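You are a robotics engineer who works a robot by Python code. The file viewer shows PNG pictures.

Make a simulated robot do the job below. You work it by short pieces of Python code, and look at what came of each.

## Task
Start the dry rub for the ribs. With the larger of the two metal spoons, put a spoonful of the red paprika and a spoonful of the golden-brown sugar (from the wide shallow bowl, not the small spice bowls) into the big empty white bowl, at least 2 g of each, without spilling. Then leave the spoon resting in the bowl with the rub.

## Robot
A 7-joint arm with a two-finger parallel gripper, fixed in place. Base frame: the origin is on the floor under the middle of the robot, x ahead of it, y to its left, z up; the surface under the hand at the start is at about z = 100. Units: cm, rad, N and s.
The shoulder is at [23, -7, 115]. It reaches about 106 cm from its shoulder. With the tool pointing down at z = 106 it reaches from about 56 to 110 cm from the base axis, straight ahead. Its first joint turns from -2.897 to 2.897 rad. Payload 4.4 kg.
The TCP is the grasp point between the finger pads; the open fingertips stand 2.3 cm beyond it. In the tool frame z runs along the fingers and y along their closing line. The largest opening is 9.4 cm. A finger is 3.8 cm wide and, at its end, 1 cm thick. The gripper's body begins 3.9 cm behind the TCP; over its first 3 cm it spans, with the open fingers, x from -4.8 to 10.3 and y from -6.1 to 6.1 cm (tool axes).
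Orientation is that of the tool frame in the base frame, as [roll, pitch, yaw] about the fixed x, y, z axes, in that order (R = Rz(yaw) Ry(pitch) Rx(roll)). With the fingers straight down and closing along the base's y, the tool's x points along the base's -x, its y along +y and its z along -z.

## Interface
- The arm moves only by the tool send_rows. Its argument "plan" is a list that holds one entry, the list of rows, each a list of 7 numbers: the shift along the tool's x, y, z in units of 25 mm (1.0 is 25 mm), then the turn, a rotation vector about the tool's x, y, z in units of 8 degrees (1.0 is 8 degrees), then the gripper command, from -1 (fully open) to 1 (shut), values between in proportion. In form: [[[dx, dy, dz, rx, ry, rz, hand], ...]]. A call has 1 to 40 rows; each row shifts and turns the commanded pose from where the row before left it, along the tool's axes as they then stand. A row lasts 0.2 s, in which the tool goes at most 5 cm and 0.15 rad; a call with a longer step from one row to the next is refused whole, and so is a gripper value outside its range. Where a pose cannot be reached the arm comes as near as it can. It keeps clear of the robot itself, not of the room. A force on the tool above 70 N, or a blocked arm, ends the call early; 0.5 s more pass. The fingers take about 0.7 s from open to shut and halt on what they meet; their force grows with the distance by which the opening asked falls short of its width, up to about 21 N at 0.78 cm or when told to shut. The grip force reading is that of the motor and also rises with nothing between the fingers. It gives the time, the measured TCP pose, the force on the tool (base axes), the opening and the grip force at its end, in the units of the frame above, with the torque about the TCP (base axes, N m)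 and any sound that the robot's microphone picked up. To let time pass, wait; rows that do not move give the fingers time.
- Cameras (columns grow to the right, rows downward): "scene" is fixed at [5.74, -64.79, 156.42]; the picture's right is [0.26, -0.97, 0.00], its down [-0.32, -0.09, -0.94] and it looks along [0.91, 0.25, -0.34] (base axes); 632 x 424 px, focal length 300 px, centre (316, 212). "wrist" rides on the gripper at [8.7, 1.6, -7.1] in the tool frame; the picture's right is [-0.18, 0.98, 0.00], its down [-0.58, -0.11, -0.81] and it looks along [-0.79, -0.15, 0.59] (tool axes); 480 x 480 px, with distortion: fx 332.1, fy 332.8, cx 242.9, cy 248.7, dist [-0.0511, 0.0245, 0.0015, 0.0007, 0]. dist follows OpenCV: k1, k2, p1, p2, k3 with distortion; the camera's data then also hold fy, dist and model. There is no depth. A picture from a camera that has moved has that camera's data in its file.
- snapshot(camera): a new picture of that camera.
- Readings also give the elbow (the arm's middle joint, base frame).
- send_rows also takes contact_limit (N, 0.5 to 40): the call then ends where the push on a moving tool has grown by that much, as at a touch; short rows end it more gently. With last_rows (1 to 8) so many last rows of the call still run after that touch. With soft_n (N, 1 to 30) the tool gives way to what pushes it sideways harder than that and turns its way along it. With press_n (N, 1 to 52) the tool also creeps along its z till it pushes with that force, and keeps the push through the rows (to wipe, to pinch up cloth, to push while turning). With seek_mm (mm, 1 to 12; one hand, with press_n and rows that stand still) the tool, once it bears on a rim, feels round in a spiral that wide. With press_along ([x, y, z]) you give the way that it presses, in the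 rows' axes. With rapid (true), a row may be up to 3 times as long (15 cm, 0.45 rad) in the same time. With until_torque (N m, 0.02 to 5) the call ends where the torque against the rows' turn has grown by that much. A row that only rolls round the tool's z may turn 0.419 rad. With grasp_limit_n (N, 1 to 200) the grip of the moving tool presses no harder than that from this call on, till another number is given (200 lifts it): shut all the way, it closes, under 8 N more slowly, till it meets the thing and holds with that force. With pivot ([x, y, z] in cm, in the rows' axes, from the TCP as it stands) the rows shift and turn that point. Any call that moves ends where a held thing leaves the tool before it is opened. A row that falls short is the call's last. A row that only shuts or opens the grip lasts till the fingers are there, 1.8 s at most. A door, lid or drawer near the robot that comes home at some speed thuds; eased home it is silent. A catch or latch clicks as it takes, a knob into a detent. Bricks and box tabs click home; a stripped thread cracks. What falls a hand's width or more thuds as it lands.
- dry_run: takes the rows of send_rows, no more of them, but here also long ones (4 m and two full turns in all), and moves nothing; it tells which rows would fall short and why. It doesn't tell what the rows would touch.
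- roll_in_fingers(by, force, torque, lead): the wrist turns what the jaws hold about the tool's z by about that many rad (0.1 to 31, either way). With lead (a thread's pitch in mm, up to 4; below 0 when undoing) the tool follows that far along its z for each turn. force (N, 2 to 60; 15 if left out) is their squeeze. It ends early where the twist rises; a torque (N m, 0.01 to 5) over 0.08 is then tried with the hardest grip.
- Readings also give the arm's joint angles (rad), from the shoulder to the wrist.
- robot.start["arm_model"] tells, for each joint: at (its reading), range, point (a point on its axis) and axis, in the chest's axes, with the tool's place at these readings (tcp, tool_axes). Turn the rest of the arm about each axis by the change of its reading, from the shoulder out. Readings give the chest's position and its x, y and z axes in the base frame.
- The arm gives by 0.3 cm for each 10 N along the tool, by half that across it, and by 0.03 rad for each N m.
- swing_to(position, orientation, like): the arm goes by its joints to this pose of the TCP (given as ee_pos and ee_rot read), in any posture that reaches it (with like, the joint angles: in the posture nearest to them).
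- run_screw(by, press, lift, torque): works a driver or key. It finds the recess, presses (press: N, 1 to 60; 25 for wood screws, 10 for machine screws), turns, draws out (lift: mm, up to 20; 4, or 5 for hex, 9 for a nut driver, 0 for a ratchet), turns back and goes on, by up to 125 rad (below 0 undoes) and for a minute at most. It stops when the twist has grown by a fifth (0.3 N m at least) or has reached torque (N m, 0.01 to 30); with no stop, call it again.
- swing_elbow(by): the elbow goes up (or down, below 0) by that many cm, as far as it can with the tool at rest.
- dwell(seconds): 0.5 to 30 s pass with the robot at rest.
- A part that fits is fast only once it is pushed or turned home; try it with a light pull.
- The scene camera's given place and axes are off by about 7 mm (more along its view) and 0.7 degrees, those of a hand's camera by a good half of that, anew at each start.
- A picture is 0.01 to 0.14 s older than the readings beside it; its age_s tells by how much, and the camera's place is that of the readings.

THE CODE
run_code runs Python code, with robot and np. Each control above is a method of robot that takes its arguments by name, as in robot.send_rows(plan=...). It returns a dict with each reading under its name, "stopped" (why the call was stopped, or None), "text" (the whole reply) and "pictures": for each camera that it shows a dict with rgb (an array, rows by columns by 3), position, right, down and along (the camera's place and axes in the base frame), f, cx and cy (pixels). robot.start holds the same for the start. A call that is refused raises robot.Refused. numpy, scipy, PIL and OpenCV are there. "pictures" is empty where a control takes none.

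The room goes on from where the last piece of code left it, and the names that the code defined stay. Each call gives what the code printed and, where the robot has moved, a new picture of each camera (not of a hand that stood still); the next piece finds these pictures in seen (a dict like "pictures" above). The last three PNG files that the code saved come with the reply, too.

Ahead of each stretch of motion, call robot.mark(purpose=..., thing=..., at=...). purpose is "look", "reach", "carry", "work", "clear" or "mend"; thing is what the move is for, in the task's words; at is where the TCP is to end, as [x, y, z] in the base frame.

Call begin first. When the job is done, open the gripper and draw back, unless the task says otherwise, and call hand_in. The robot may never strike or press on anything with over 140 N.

Request:
begin()

```text
The code runs in /workdir/runs/start0.
time_s: 0.0
ee_pos: [60.59, 12.23, 130.41]
ee_rot: [3.14, -0.002, -3.141]
wrist_force: [0.6, -1.0, 0.1]
moment: [-0.02, -0.03, -0.03]
width: 9.37
gripper_force: 0.1
joint angles: [-0.463, -0.031, 0.012, 2.033, 0.0, 1.14, 0.475]
elbow: [25.95, -5.72, 161.73]
chest position: [23.12, -0.07, 114.79]
chest axes: [[1.0, 0.0, -0.0011], [0.0, 1.0, 0.0], [0.0011, 0.0, 1.0]]
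at 0 s; pictures: scene, wrist
```

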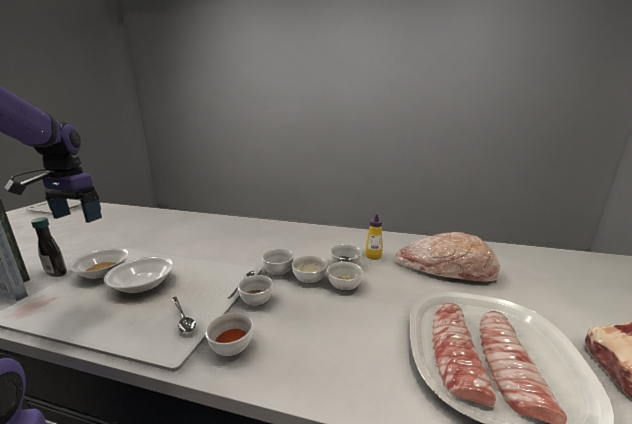

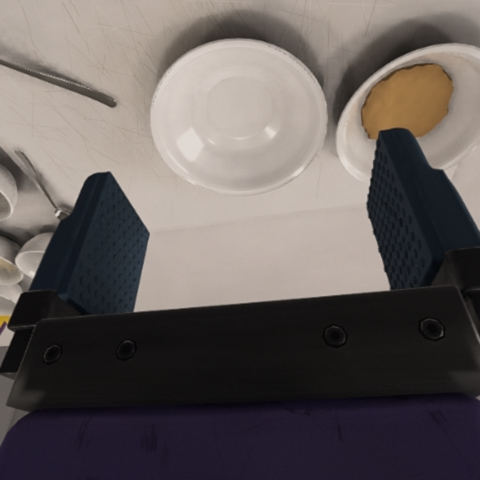

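```python
from PIL import Image
import cv2
print(robot.start.keys())
for k,v in robot.start.items():
    if k!='pictures': print(k,v)
for n,p in robot.start['pictures'].items():
    print(n,{k:v for k,v in p.items() if k!='rgb'})
P0=robot.start['pictures']
def crop(p,box,s,name):
    im=Image.fromarray(p['rgb'] if isinstance(p,dict) else p).crop(box)
    im=im.resize((im.width*s,im.height*s),Image.BICUBIC); im.save(name)
crop(P0['scene'],(150,230,390,380),5,'a.png')
crop(P0['scene'],(0,190,240,350),5,'b.png')
crop(P0['wrist'],(0,0,480,320),3,'c.png')
```

```text
dict_keys(['stopped', 'text', 'time_s', 'ee_pos', 'ee_rot', 'wrist_force', 'moment', 'width', 'gripper_force', 'joint angles', 'elbow', 'chest position', 'chest axes', 'pictures', 'arm_model'])
stopped None
text time_s: 0.0
ee_pos: [60.59, 12.23, 130.41]
ee_rot: [3.14, -0.002, -3.141]
wrist_force: [0.6, -1.0, 0.1]
moment: [-0.02, -0.03, -0.03]
width: 9.37
gripper_force: 0.1
joint angles: [-0.463, -0.031, 0.012, 2.033, 0.0, 1.14, 0.475]
elbow: [25.95, -5.72, 161.73]
chest position: [23.12, -0.07, 114.79]
chest axes: [[1.0, 0.0, -0.0011], [0.0, 1.0, 0.0], [0.0011, 0.0, 1.0]]
time_s 0.0
ee_pos [60.59, 12.23, 130.41]
ee_rot [3.14, -0.002, -3.141]
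wrist_force [0.6, -1.0, 0.1]
moment [-0.02, -0.03, -0.03]
width 9.37
gripper_force 0.1
joint angles [-0.463, -0.031, 0.012, 2.033, 0.0, 1.14, 0.475]
elbow [25.95, -5.72, 161.73]
chest position [23.12, -0.07, 114.79]
chest axes [[1.0, 0.0, -0.0011], [0.0, 1.0, 0.0], [0.0011, 0.0, 1.0]]
arm_model {'at': [-0.46338, -0.03124, 0.01187, 2.03278, 0.00035, 1.14022, 0.47525], 'range': [[-2.86234, 2.86234], [-1.46608, 2.05949], [-2.56563, 2.56563], [0.03491, 2.56563], [-2.86234, 2.86234], [-2.00713, 2.00713], [-3.00197, 3.00197]], 'point': [[-0.1, -7.0, -15.95], [-0.12, -6.99, 0.05], [-0.53, -7.19, 14.04], [2.25, -5.73, 46.8], [14.49, 0.57, 45.09], [37.23, 12.26, 33.37], [37.24, 12.26, 26.37]], 'axis': [[0.0011, 0.0, -1.0], [-0.4469, 0.8946, -0.0005], [-0.029, -0.0139, 0.9995], [-0.4576, 0.8892, -0.0009], [0.8085, 0.4156, -0.4167], [-0.4574, 0.8892, -0.0006], [0.001, -0.0001, -1.0]], 'slides': [False, False, False, False, False, False, False], 'tcp': [37.25, 12.26, 15.67], 'tool_axes': [[-1.0, 0.0001, -0.001], [0.0001, 1.0, -0.0001], [0.001, -0.0001, -1.0]]}
scene {'position': array([  5.74, -64.79, 156.42]), 'right': array([ 0.2613, -0.9653,  0.    ]), 'down': array([-0.3239, -0.0877, -0.942 ]), 'along': array([ 0.9093,  0.2461, -0.3356]), 'f': 300.1, 'cx': 316.0, 'cy': 212.0, 'age_s': 0.127}
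wrist {'position': array([ 51.76,  13.85, 137.67]), 'right': array([ 0.1847,  0.9828, -0.0012]), 'down': array([ 0.582 , -0.1083,  0.806 ]), 'along': array([ 0.792 , -0.1496, -0.592 ]), 'f': 332.1, 'cx': 242.9, 'cy': 248.7, 'fy': 332.8, 'dist': array([-0.0511,  0.0245,  0.0015,  0.0007,  0.    ]), 'model': 'radial', 'age_s': 0.112}
at 0 s; pictures: a.png, b.png, c.png
```

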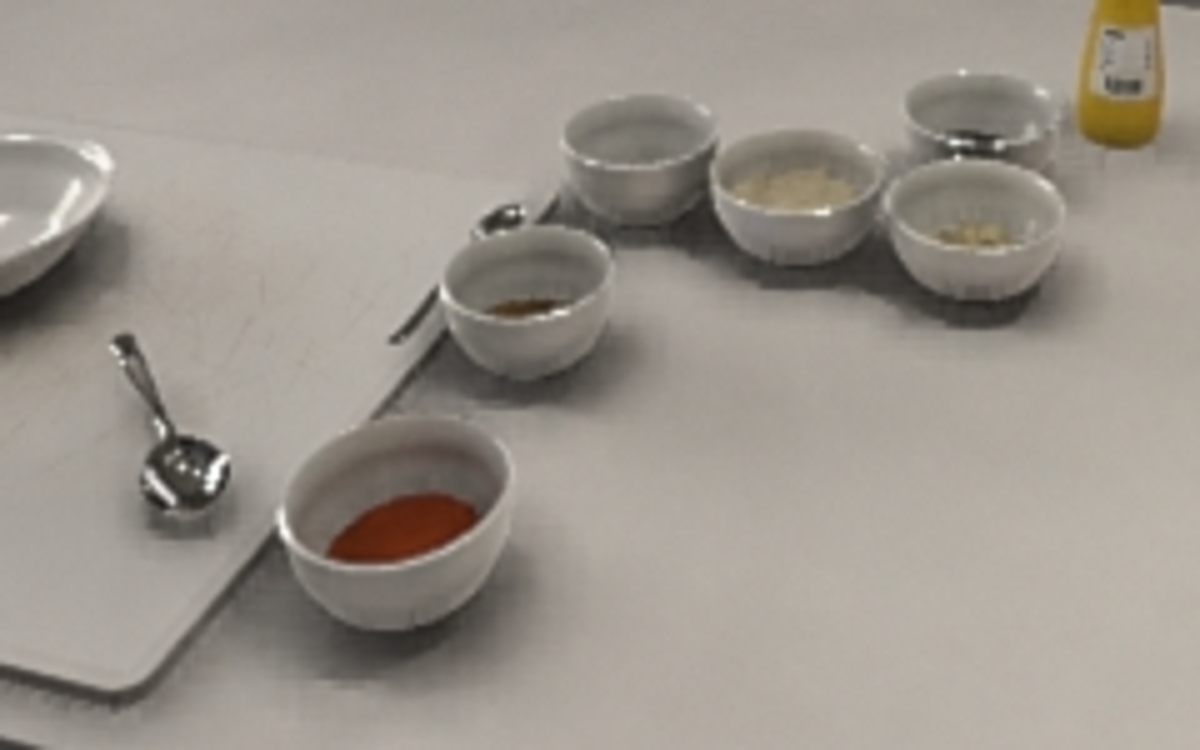

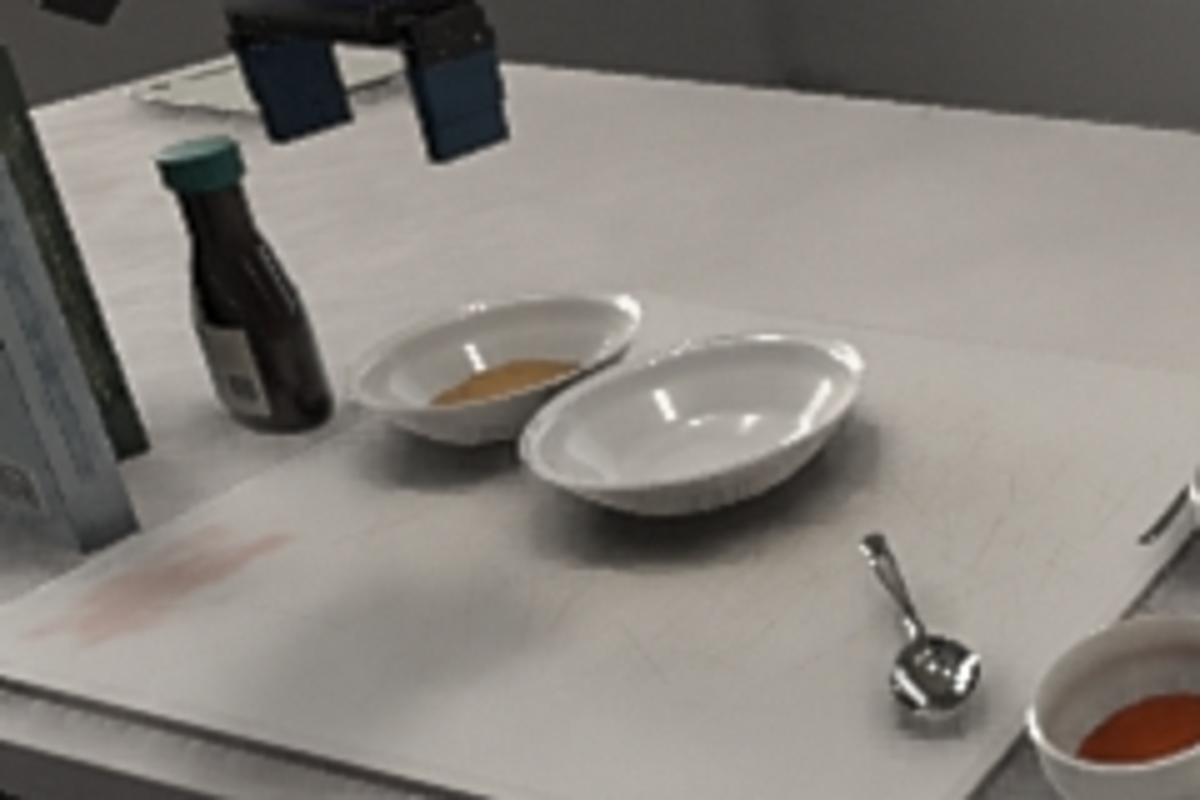

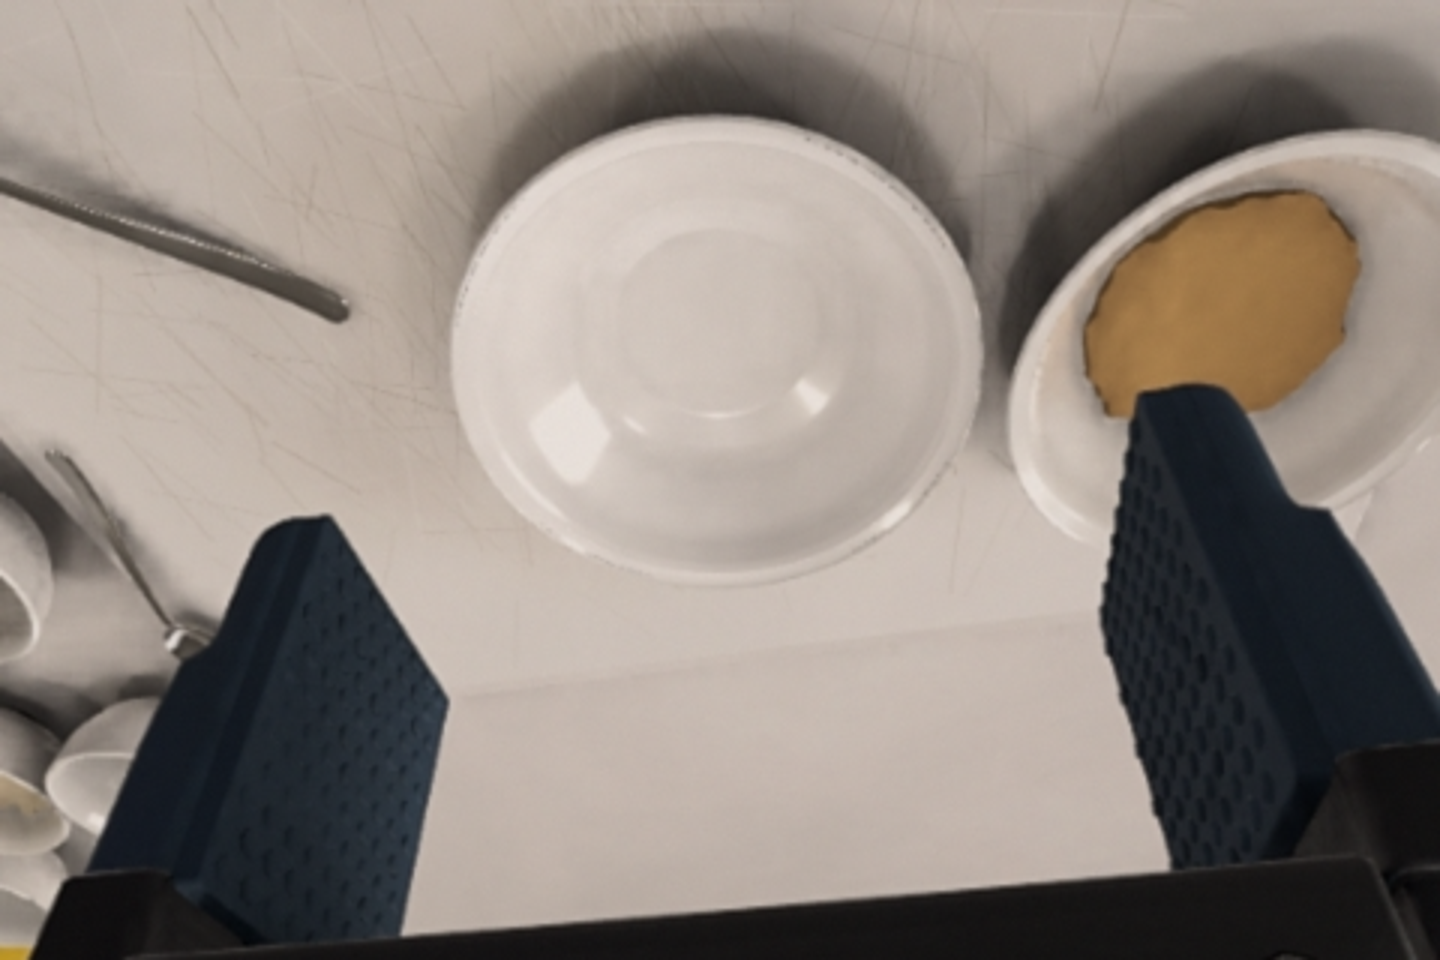

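```python
from scipy.spatial.transform import Rotation as Rot
from scipy.optimize import least_squares
def ray(p,u,v):
    if 'dist' in p:
        K=np.array([[p['f'],0,p['cx']],[0,p['fy'],p['cy']],[0,0,1]])
        x,y=cv2.undistortPoints(np.array([[[u,v]]],float),K,np.array(p['dist']))[0,0]
    else:
        x,y=(u-p['cx'])/p['f'],(v-p['cy'])/p['f']
    d=x*p['right']+y*p['down']+p['along']
    return np.array(p['position'],float),d/np.linalg.norm(d)
def onz(p,u,v,z):
    o,d=ray(p,u,v); return o+d*(z-o[2])/d[2]
def proj(p,X):
    X=np.atleast_2d(np.array(X,float))-p['position']
    c=np.stack([X@p['right'],X@p['down'],X@p['along']],1)
    if 'dist' in p:
        K=np.array([[p['f'],0,p['cx']],[0,p['fy'],p['cy']],[0,0,1]])
        return cv2.projectPoints(c,np.zeros(3),np.zeros(3),K,np.array(p['dist']))[0][:,0]
    return np.stack([c[:,0]/c[:,2]*p['f']+p['cx'],c[:,1]/c[:,2]*p['f']+p['cy']],1)
def tri(*obs):
    A=np.zeros((3,3));b=np.zeros(3);rs=[]
    for p,u,v in obs:
        o,d=ray(p,u,v);M=np.eye(3)-np.outer(d,d);A+=M;b+=M@o;rs.append((o,M))
    X=np.linalg.solve(A,b)
    return X.round(2),[round(float(np.linalg.norm(M@(X-o))),2) for o,M in rs]
S,W=P0['scene'],P0['wrist']
print('handle end',tri((S,150+122/5,230+338/5),(W,345/3,312/3)))
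print('small handle end',tri((S,150+393/5,230+342/5),(W,52/3,453/3)))
for z in (100,101,102):
    print(z,'spoon bowl',onz(S,150+185/5,230+475/5,z),'tip',onz(S,150+185/5,230+517/5,z),'end',onz(S,150+122/5,230+338/5,z))
def fitcircle(obs,x0):
    def res(x):
        r=[]
        for p,pts in obs:
            for u,v in pts:
                q=onz(p,u,v,x[2]); r.append(np.hypot(q[0]-x[0],q[1]-x[1])-x[3])
        return r
    s=least_squares(res,x0); return s.x.round(2),np.round(s.fun,2)
bS=[(u/5,190+v/5) for u,v in [(520,450),(560,402),(620,368),(700,342),(780,334),(840,342),(864,370),(840,410),(780,452),(700,480),(620,492),(550,482)]]
bW=[(u/3,v/3) for u,v in [(452,350),(480,245),(560,160),(700,114),(850,146),(950,240),(984,350),(950,465),(860,550),(730,586),(600,560),(500,480)]]
print('big bowl',fitcircle([(S,bS),(W,bW)],[70,10,105,9]))
sS=[(u/5,190+v/5) for u,v in [(354,390),(380,352),(440,318),(520,296),(600,292),(640,308),(625,345),(560,385),(480,408),(400,414)]]
sW=[(u/3,v/3) for u,v in [(1008,420),(1030,335),(1100,240),(1200,170),(1340,128),(1430,140),(1040,510),(1100,548),(1400,470)]]
print('sugar bowl',fitcircle([(S,sS),(W,sW)],[70,30,105,9]))
pS=[(150+u/5,230+v/5) for u,v in [(278,520),(295,470),(350,428),(420,414),(485,428),(514,470),(495,515),(440,555),(370,570),(305,558)]]
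for z in (104,105,106,107):
    q=np.array([onz(S,u,v,z) for u,v in pS])
    s=least_squares(lambda x:np.hypot(q[:,0]-x[0],q[:,1]-x[1])-x[2],[60,-30,5]);print(z,s.x,np.abs(s.fun).max())
```

```text
handle end (array([ 68.52,  -4.05, 102.28]), [0.46, 0.46])
small handle end (array([ 72.19, -19.91, 102.26]), [0.27, 0.27])
100 spoon bowl [ 60.9107203  -13.46059764 100.        ] tip [ 58.16717783 -15.54232855 100.        ] end [ 70.49977925  -1.62344409 100.        ]
101 spoon bowl [ 59.9328628  -14.37037081 101.        ] tip [ 57.23794745 -16.41520469 101.        ] end [ 69.35196324  -2.74302147 101.        ]
102 spoon bowl [ 58.9550053  -15.28014398 102.        ] tip [ 56.30871707 -17.28808082 102.        ] end [ 68.20414723  -3.86259886 102.        ]
big bowl (array([ 71.54,   9.85, 107.31,   9.23]), array([ 0.78,  0.25,  0.09,  0.05, -0.27, -0.2 , -0.4 , -0.55,  0.05,
        0.41,  0.68,  0.69, -0.04, -0.3 , -0.48, -0.59, -0.62, -0.57,
       -0.31, -0.07,  0.26,  0.51,  0.44,  0.17]))
sugar bowl (array([ 73.99,  28.18, 107.51,   8.28]), array([ 0.42,  0.11,  0.39,  0.18, -0.4 , -0.79, -0.79,  0.2 ,  0.63,
        0.77,  0.32,  0.08, -0.18, -0.45, -0.7 , -0.87,  0.55,  0.62,
       -0.06]))
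104 [ 59.06034473 -27.89975391   5.66514603] 0.10661784076556913
105 [ 58.04316914 -28.60349763   5.5570738 ] 0.1045839219417406
106 [ 57.02599356 -29.30724135   5.44900158] 0.10255000107437695
107 [ 56.00881795 -30.01098508   5.34092935] 0.10051609784765336
at 0 s; pictures: none, as the robot has not moved
```

```python
from scipy.spatial.transform import Slerp
last=robot.start
def pose(r=None):
    r=r or last
    return np.array(r['ee_pos'],float),Rot.from_euler('xyz',r['ee_rot'])
R0=Rot.from_matrix(np.diag([-1.,1,-1]))
def ori(head,pitch=0,roll=0):
    # head: heading of tool -x (deg); pitch: nose (tool -x) down (deg); roll about nose axis
    return Rot.from_euler('z',head,degrees=True)*Rot.from_euler('y',pitch,degrees=True)*Rot.from_euler('x',roll,degrees=True)*R0
def rows_from(poses,grips,start=None):
    p,R=start or pose(); rows=[]
    if np.isscalar(grips): grips=[grips]*len(poses)
    for (q,Q),g in zip(poses,grips):
        d=R.inv().apply(q-p)/2.5; w=np.degrees((R.inv()*Q).as_rotvec())/8
        rows.append([float(x) for x in (*d,*w,g)]); p,R=q,Q
    return rows
def ease(n):
    t=np.arange(1,n+1)/n
    return 0.5*t+0.5*(3*t**2-2*t**3)
def line(q,Q,vmax=3.0,wmax=0.13,start=None,n=None):
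    p,R=start or pose(); q=np.array(q,float)
    n=n or max(2,int(np.ceil(1.25*max(np.linalg.norm(q-p)/vmax,(R.inv()*Q).magnitude()/wmax))))
    sl=Slerp([0,1],Rot.concatenate([R,Q]))
    return [(p+(q-p)*s,sl(min(s,1.0))) for s in ease(n)]
def send(poses,g,**kw):
    global last
    last=robot.send_rows(plan=[rows_from(poses,g)],**kw)
    print({k:last[k] for k in ('stopped','time_s','ee_pos','ee_rot','wrist_force','moment','width','gripper_force','joint angles')})
    p,R=pose(); print(' err',(p-poses[-1][0]).round(2),np.degrees((R*poses[-1][1].inv()).as_rotvec()).round(2))
    return last
def snap(c):
    r=robot.snapshot(camera=c); return r['pictures'][c]
print('bottle',onz(S,290/5,190+415/5,100),'box corner',onz(S,135/5,190+530/5,100),onz(S,85/5,190+550/5,100),onz(S,148/5,190+450/5,100))
robot.mark(purpose='reach',thing='the larger metal spoon',at=[65,-8,103.5])
V={'A':W}
r=send(line([62,6,127],ori(-42)),-1); print(r['pictures'].keys())
V['B']=snap('wrist')
r=send(line([63.5,-1,123],ori(-88)),-1)
V['C']=snap('wrist')
crop(V['B'],(0,0,480,320),3,'a.png');crop(V['C'],(0,0,480,320),3,'b.png')
```

```text
bottle [ 71.98047662  48.47845519 100.        ] box corner [ 59.12195178  43.5877607  100.        ] [ 56.82541338  44.22205623 100.        ] [ 66.01214682  53.12250951 100.        ]
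{'stopped': None, 'time_s': 2.6, 'ee_pos': [61.74, 5.97, 127.34], 'ee_rot': [-3.14, 0.0, 2.411], 'wrist_force': [0.7, 0.3, -1.0], 'moment': [-0.02, 0.03, 0.01], 'width': 9.37, 'gripper_force': 0.1, 'joint angles': [-0.37, -0.03, -0.044, 2.115, -0.003, 1.058, 1.059]}
 err [-0.26 -0.03  0.34] [-0.07  0.06  0.14]
dict_keys([])
{'stopped': None, 'time_s': 4.7, 'ee_pos': [63.52, -0.92, 122.78], 'ee_rot': [3.14, -0.001, 1.606], 'wrist_force': [0.7, -0.6, -0.2], 'moment': [0.02, 0.0, 0.0], 'width': 9.37, 'gripper_force': 0.0, 'joint angles': [-0.269, 0.014, -0.12, 2.185, 0.0, 0.939, 1.684]}
 err [ 0.02  0.08 -0.22] [ 0.06 -0.09  0.02]
at 5 s; pictures: scene, wrist, a.png, b.png
```

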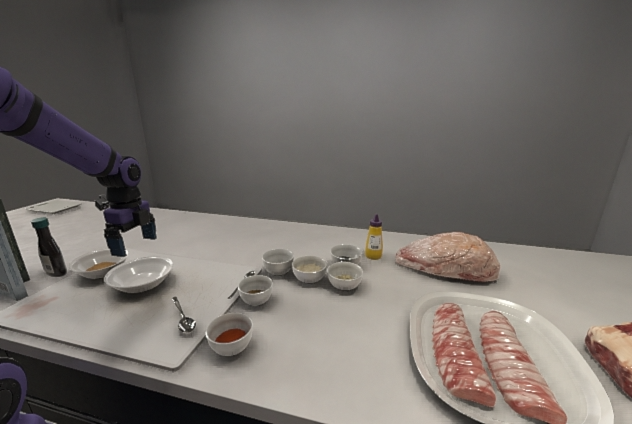

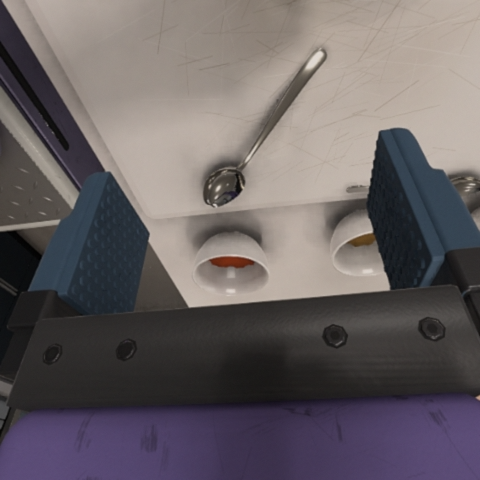

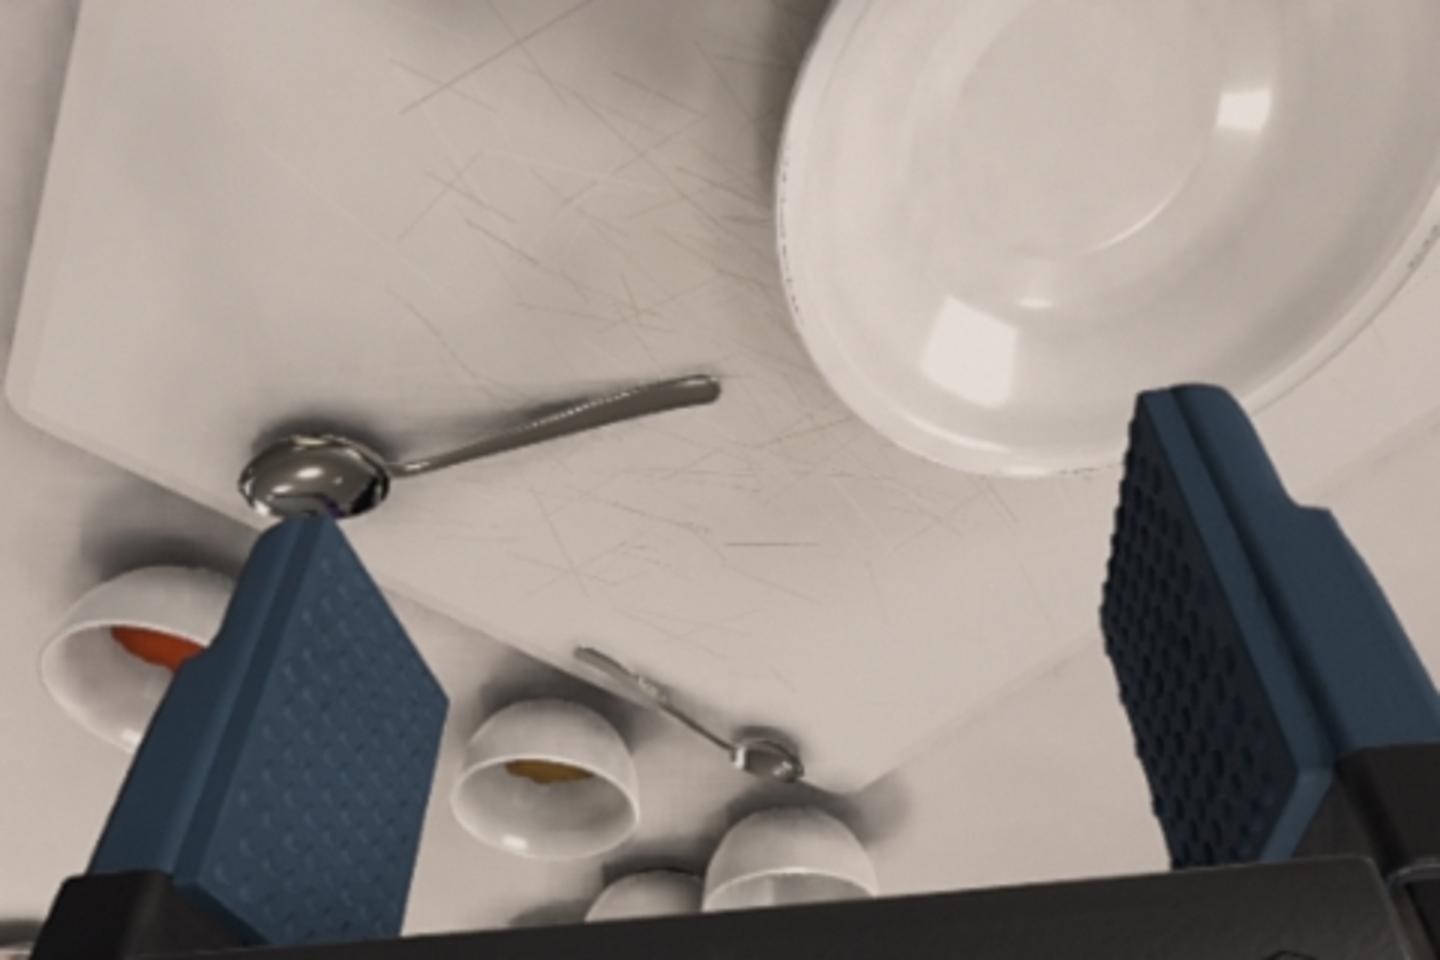

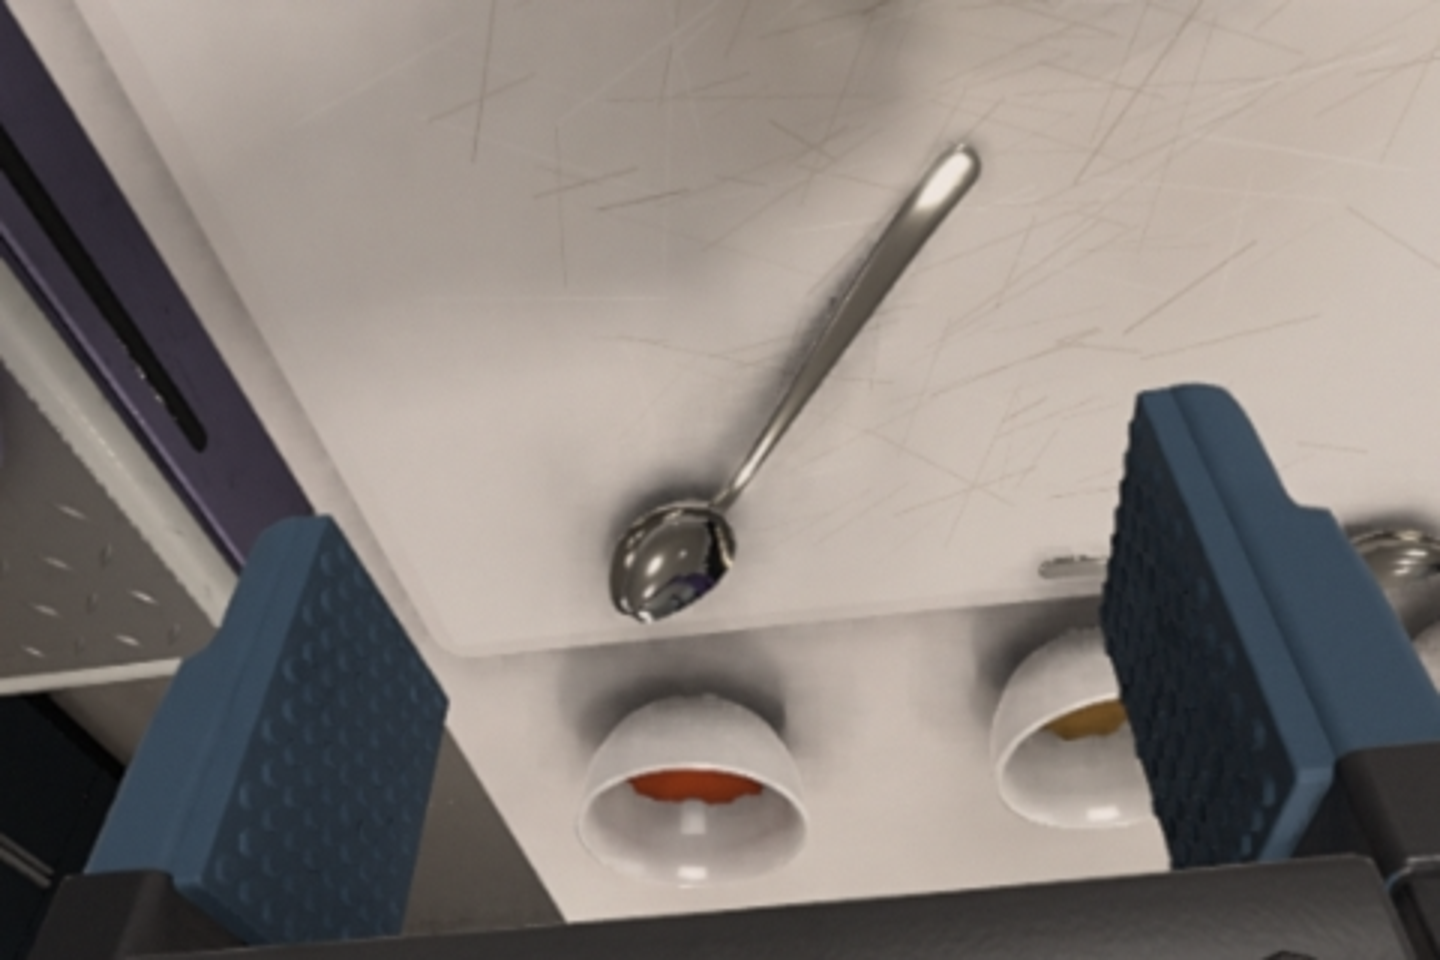

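```python
A,B,C=V['A'],V['B'],V['C']
def o3(p,u,v): return (p,(u+.5)/3-.5,(v+.5)/3-.5)
print('end',tri(o3(A,349,312),o3(B,721,386),o3(C,970,146)))
print('neck',tri(o3(B,388,472),o3(C,718,506)))
print('tip',tri(o3(B,239,492),o3(C,630,618)))
print('small end',tri(o3(A,50,452),o3(B,575,652),o3(C,1040,570)))
print('small tip',onz(*o3(B,803,775),102))
print('scratch',tri(o3(B,402,112),o3(C,473,162)))
print('corner',tri(o3(B,14,410),o3(C,448,653)))
r=robot.snapshot(camera='wrist');print(r['text'], r['pictures']['wrist']['position'],C['position'])
crop(C,(170,30,350,230),6,'a.png');crop(B,(60,100,260,200),7,'b.png');crop(C,(180,215,290,305),10,'c.png')
```

```text
end (array([ 69.35,  -4.58, 101.67]), [0.09, 0.09, 0.1])
neck (array([ 60.9 , -14.9 , 102.75]), [0.04, 0.04])
tip (array([ 56.42, -20.44, 102.01]), [0.1, 0.1])
small end (array([ 72.48, -20.37, 102.06]), [0.02, 0.02, 0.02])
small tip [ 88.15903381 -21.60848898 102.        ]
scratch (array([ 56.08,  -3.09, 101.32]), [0.09, 0.09])
corner (array([ 48.18, -21.78, 101.7 ]), [0.01, 0.01])
taken [ 64.64   7.67 129.8 ] [ 64.64   7.67 129.8 ]
at 5 s; pictures: a.png, b.png, c.png
```

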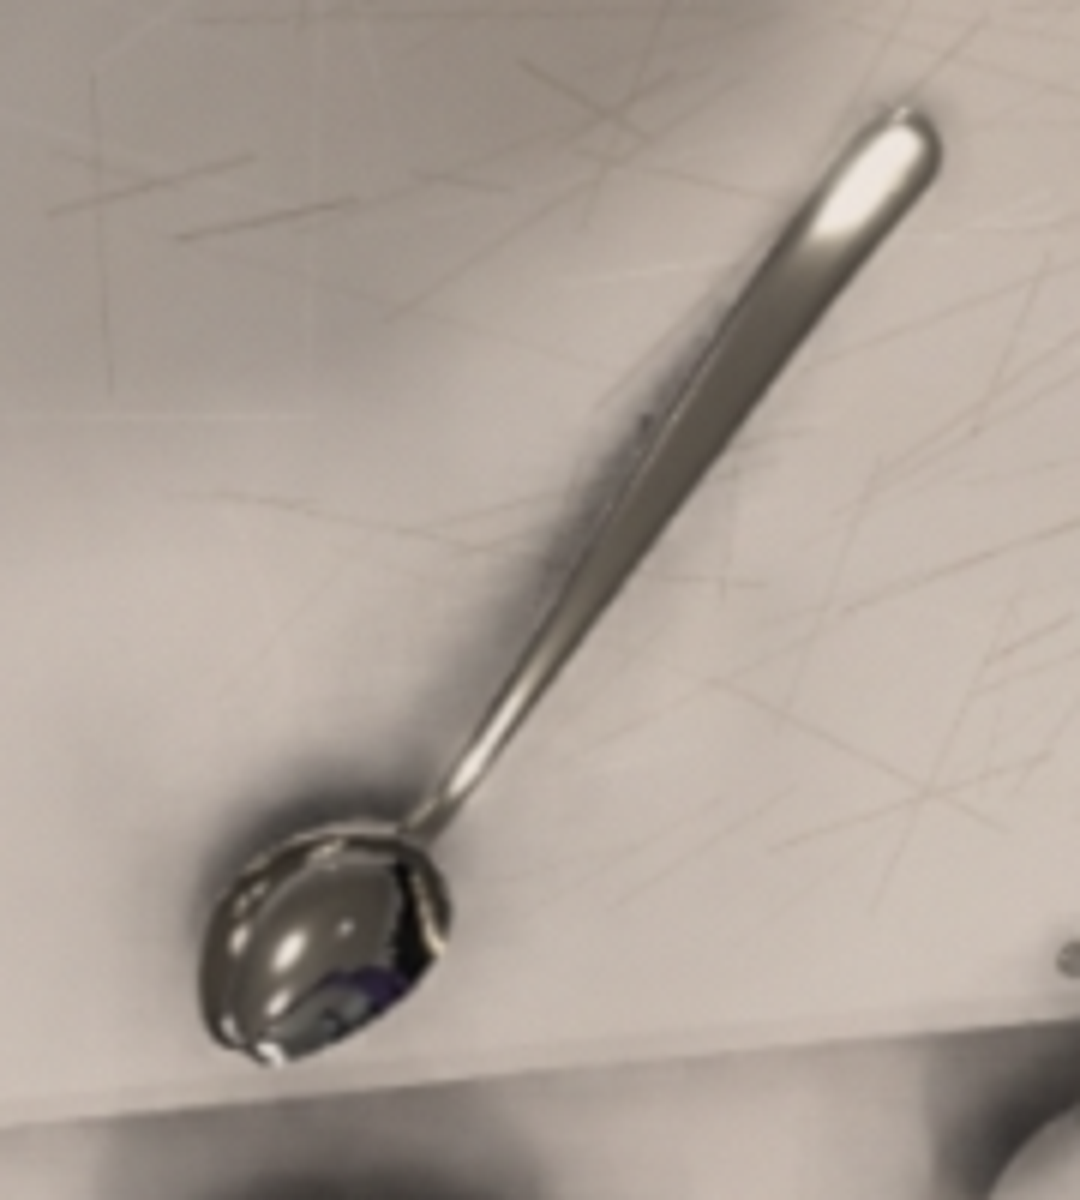

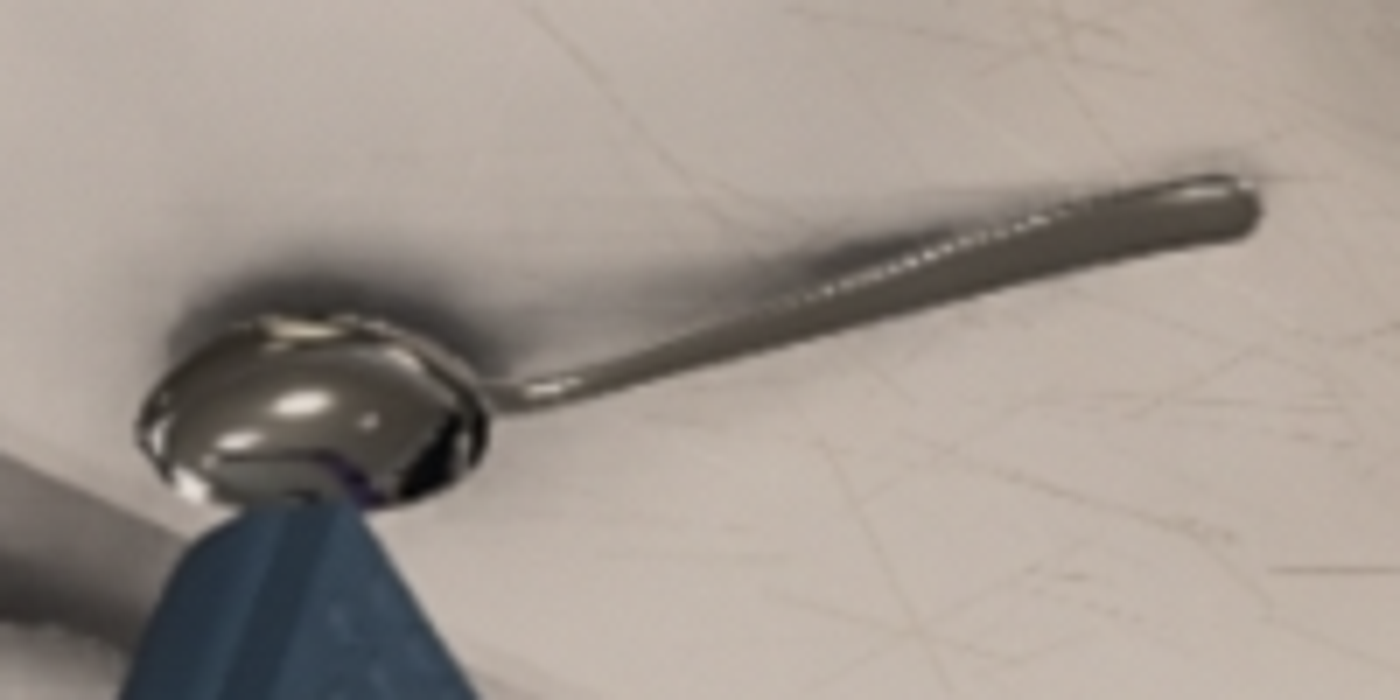

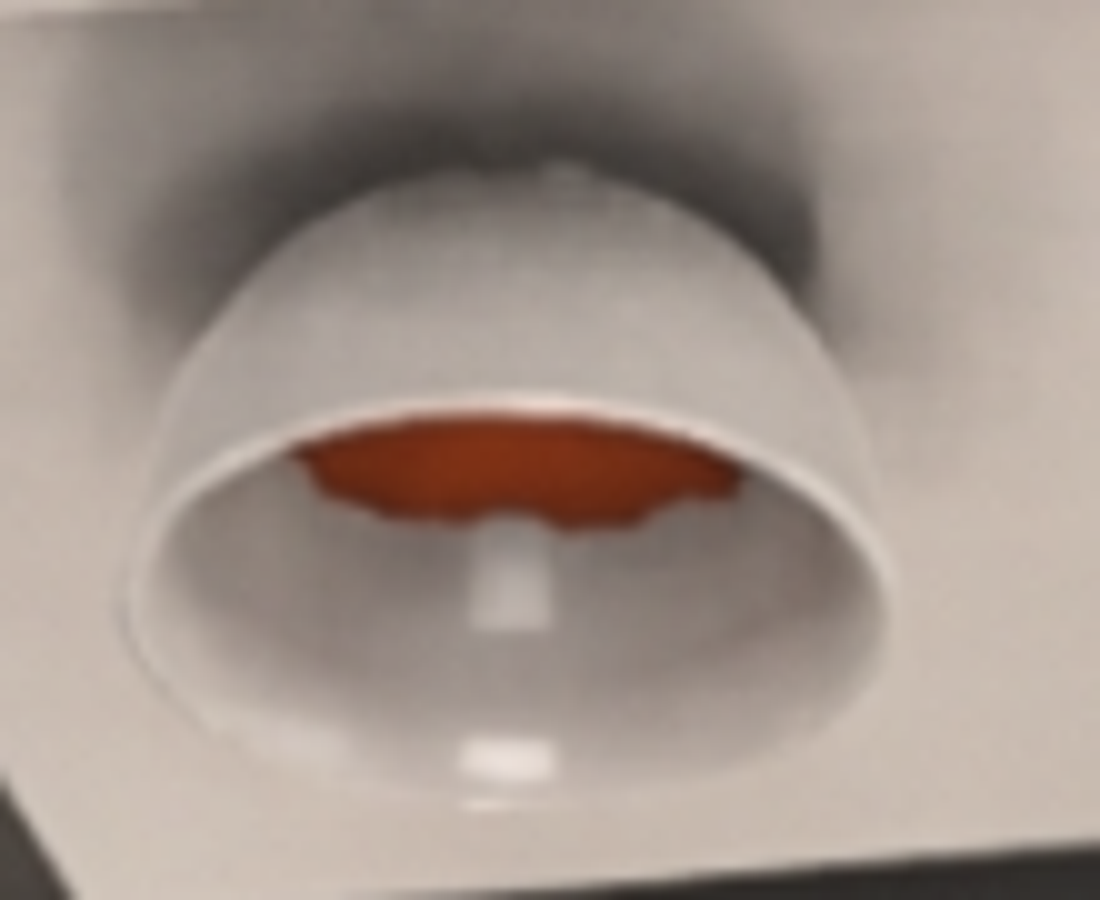

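```python
robot.mark(purpose='reach',thing='the larger metal spoon',at=[66.8,-7.7,103.6])
r=send(line([66.6,-7.4,114],ori(-129)),-1)
V['D']=D=snap('wrist'); SD=snap('scene')
crop(D,(0,0,480,320),3,'a.png');crop(SD,(80,180,280,370),6,'b.png')
```

```text
{'stopped': None, 'time_s': 6.4, 'ee_pos': [66.56, -7.66, 114.1], 'ee_rot': [-3.138, 0.003, 0.886], 'wrist_force': [0.2, 0.3, 0.5], 'moment': [-0.03, 0.04, -0.03], 'width': 9.37, 'gripper_force': 0.1, 'joint angles': [-0.199, 0.194, -0.234, 2.224, 0.066, 0.733, 2.175]}
 err [-0.04 -0.26  0.1 ] [-0.    0.27 -0.24]
at 6 s; pictures: scene, wrist, a.png, b.png
```

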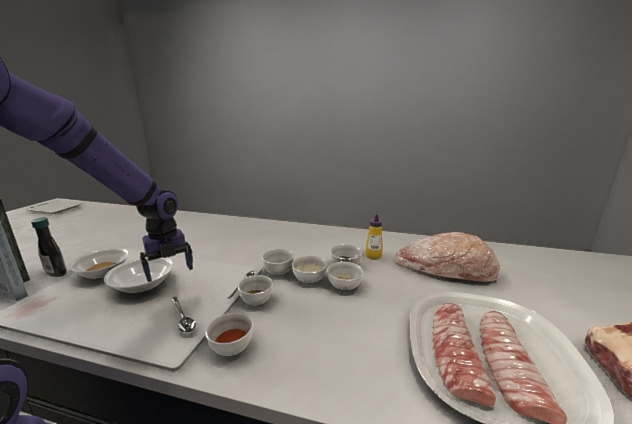

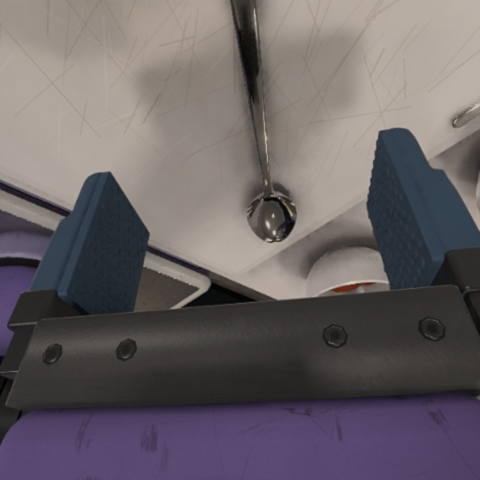

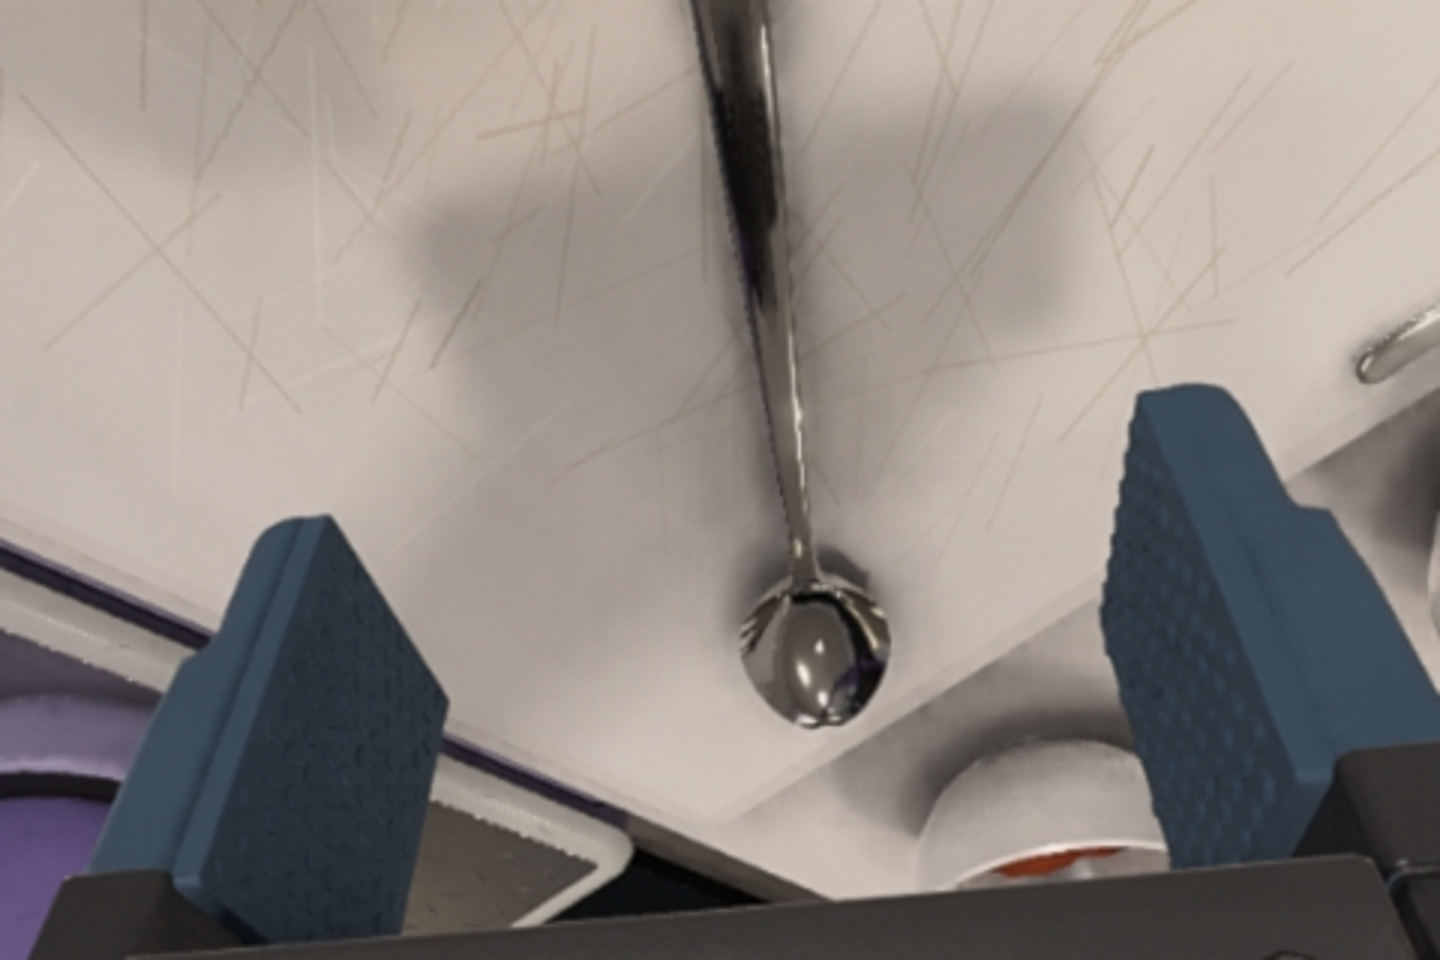

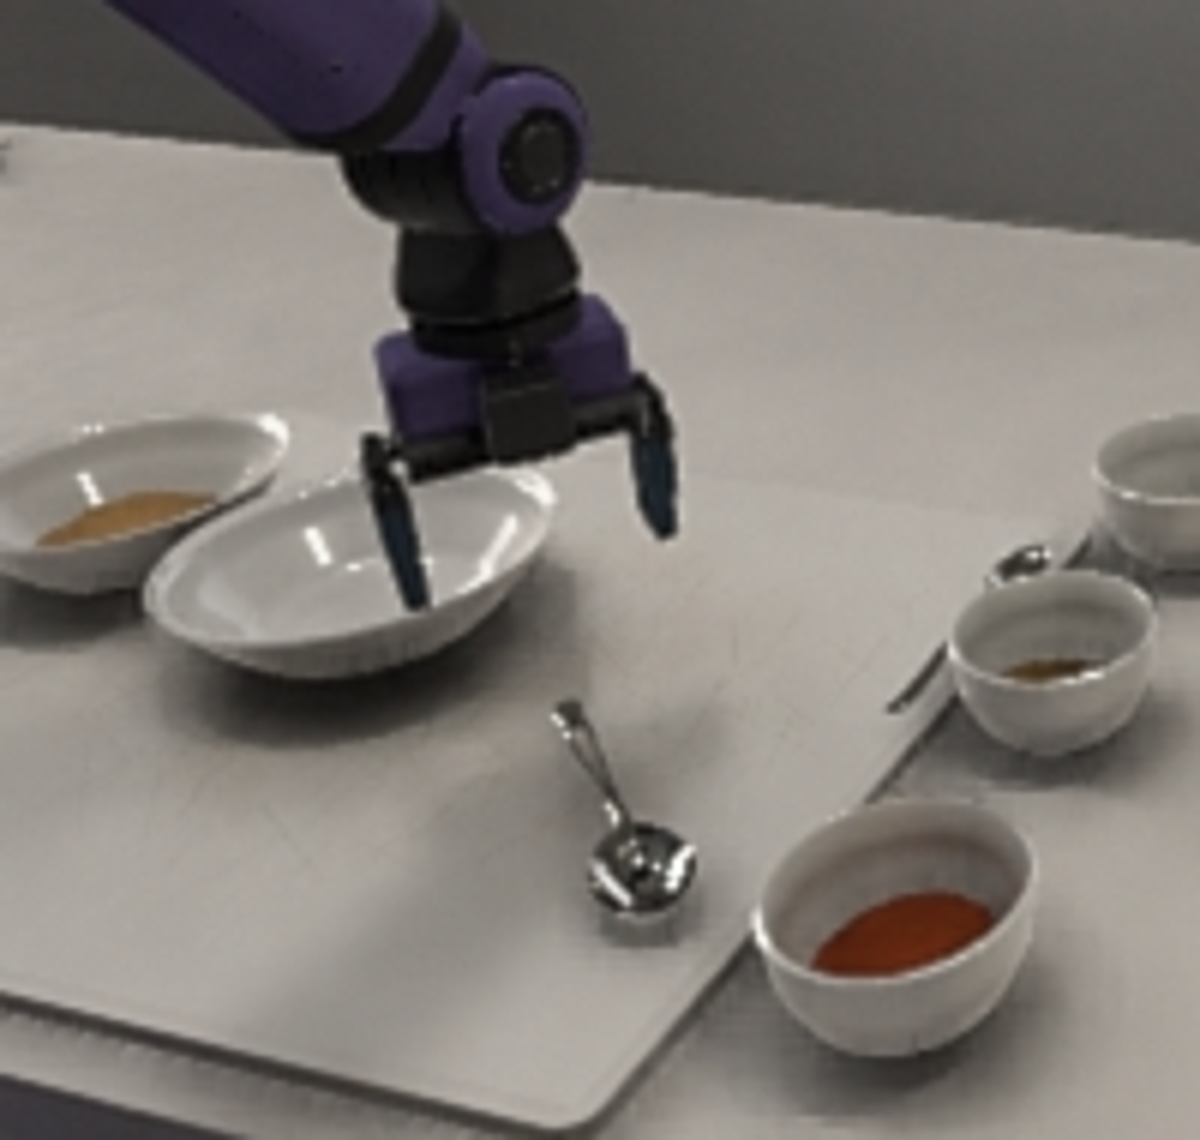

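```python
def corr(p,e):
    # e: 3 shift (cam axes, cm), 3 rot (cam axes, rad)
    M=np.stack([p['right'],p['down'],p['along']],1); U,_,Vt=np.linalg.svd(M); M=U@Vt
    q=dict(p); q['position']=p['position']+M@e[:3]; M2=M@Rot.from_rotvec(e[3:6]).as_matrix()
    q['right'],q['down'],q['along']=M2.T; return q
gm=np.full((480,480),255,np.uint8)
cv2.fillPoly(gm,[np.array([(0,290),(25,280),(55,215),(82,168),(112,166),(155,232),(140,305),(385,283),(361,205),(375,124),(412,122),(450,165),(480,230),(480,480),(0,480)])],0)
X0,Y0,RES,NX,NY=48,-22,0.06,600,600
def ortho(p,z,X0=X0,Y0=Y0,RES=RES,NX=NX,NY=NY):
    xs,ys=np.meshgrid(X0+RES*np.arange(NX),Y0+RES*np.arange(NY))
    Pts=np.stack([xs.ravel(),ys.ravel(),np.full(xs.size,z)],1)
    uv=proj(p,Pts).reshape(NY,NX,2).astype(np.float32)
    im=cv2.remap(p['rgb'],uv[...,0],uv[...,1],cv2.INTER_CUBIC)
    m=cv2.remap(gm,uv[...,0],uv[...,1],cv2.INTER_NEAREST)>0 if 'dist' in p else None
    return im,m
def hp(im,m):
    g=im.astype(np.float32).mean(2); h=cv2.GaussianBlur(g,(0,0),1.2)-cv2.GaussianBlur(g,(0,0),4)
    xs,ys=np.meshgrid(X0+RES*np.arange(NX),Y0+RES*np.arange(NY))
    bad=(~m)|(np.abs(h)>9)|(g<110)|(np.hypot(xs-73,ys-10)>0)&(np.hypot(xs-74,ys-9.5)<12.5)
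    bad=cv2.dilate(bad.astype(np.uint8),np.ones((15,15)))>0
    h[bad]=0; return h,bad
Z=101.3
H={k:hp(*ortho(V[k],Z)) for k in 'ABCD'}
Image.fromarray(np.clip(128+25*np.vstack([np.hstack([H['A'][0],H['B'][0]]),np.hstack([H['C'][0],H['D'][0]])]),0,255).astype(np.uint8)).save('a.png')
import itertools
def matches(a,b,Ha,Hb,pa,pb,Z):
    out=[];w=28;s=12
    for y in range(w+s,NY-w-s,22):
        for x in range(w+s,NX-w-s,22):
            if Ha[1][y-w:y+w+1,x-w:x+w+1].mean()>.15 or Hb[1][y-w:y+w+1,x-w:x+w+1].mean()>.15: continue
            c=cv2.matchTemplate(Hb[0][y-w-s:y+w+s+1,x-w-s:x+w+s+1],Ha[0][y-w:y+w+1,x-w:x+w+1],cv2.TM_CCOEFF_NORMED)
            j,i=np.unravel_index(c.argmax(),c.shape)
            if c.max()<.65 or min(i,j)<1 or max(i,j)>2*s-1: continue
            g=np.array([c[j,i+1]-c[j,i-1],c[j+1,i]-c[j-1,i]])/2
            hxy=(c[j+1,i+1]+c[j-1,i-1]-c[j+1,i-1]-c[j-1,i+1])/4
            Hh=np.array([[c[j,i+1]+c[j,i-1]-2*c[j,i],hxy],[hxy,c[j+1,i]+c[j-1,i]-2*c[j,i]]])
            if np.linalg.eigvalsh(-Hh)[0]<.035: continue
            d=np.array([i-s,j-s])-np.linalg.solve(Hh,g)
            out.append((a,b,proj(pa,[X0+RES*x,Y0+RES*y,Z])[0],proj(pb,[X0+RES*(x+d[0]),Y0+RES*(y+d[1]),Z])[0],d))
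    return out
M=[]
for a,b in itertools.combinations('ABCD',2):
    m=matches(a,b,H[a],H[b],V[a],V[b],Z);M+=m;print(a,b,len(m),np.mean([x[4] for x in m],0)*RES if m else '')
def res(e):
    cs={k:corr(V[k],e) for k in V}
    r=[(onz(cs[a],*ua,e[6])-onz(cs[b],*ub,e[6]))[:2]/0.06 for a,b,ua,ub,_ in M]
    return np.r_[np.ravel(r),e[:3]/.3,e[3:6]/.006]
s=least_squares(res,np.r_[np.zeros(6),Z],loss='soft_l1',x_scale=[1,1,1,.02,.02,.02,1]);print(s.x.round(4),np.std(s.fun)*.06,np.sqrt(np.diag(np.linalg.inv(s.jac.T@s.jac))).round(4))
EW=s.x[:6];ZB=s.x[6]
```

```text
A B 69 [ 0.00607806 -0.02544298]
A C 66 [-0.05751113 -0.13231144]
A D 28 [ 0.04415295 -0.12528335]
B C 84 [-0.06064878 -0.11400102]
B D 50 [ 0.04169285 -0.1219387 ]
C D 49 [ 0.09638793 -0.00167928]
[-2.59600e-01 -4.08870e+00  2.53380e+00 -3.70000e-03  1.15000e-02
 -2.90000e-03  9.62116e+01] 0.045072147668411694 [3.610e-02 6.571e-01 4.781e-01 7.000e-04 1.600e-03 6.000e-04 8.022e-01]
at 6 s; pictures: a.png
```

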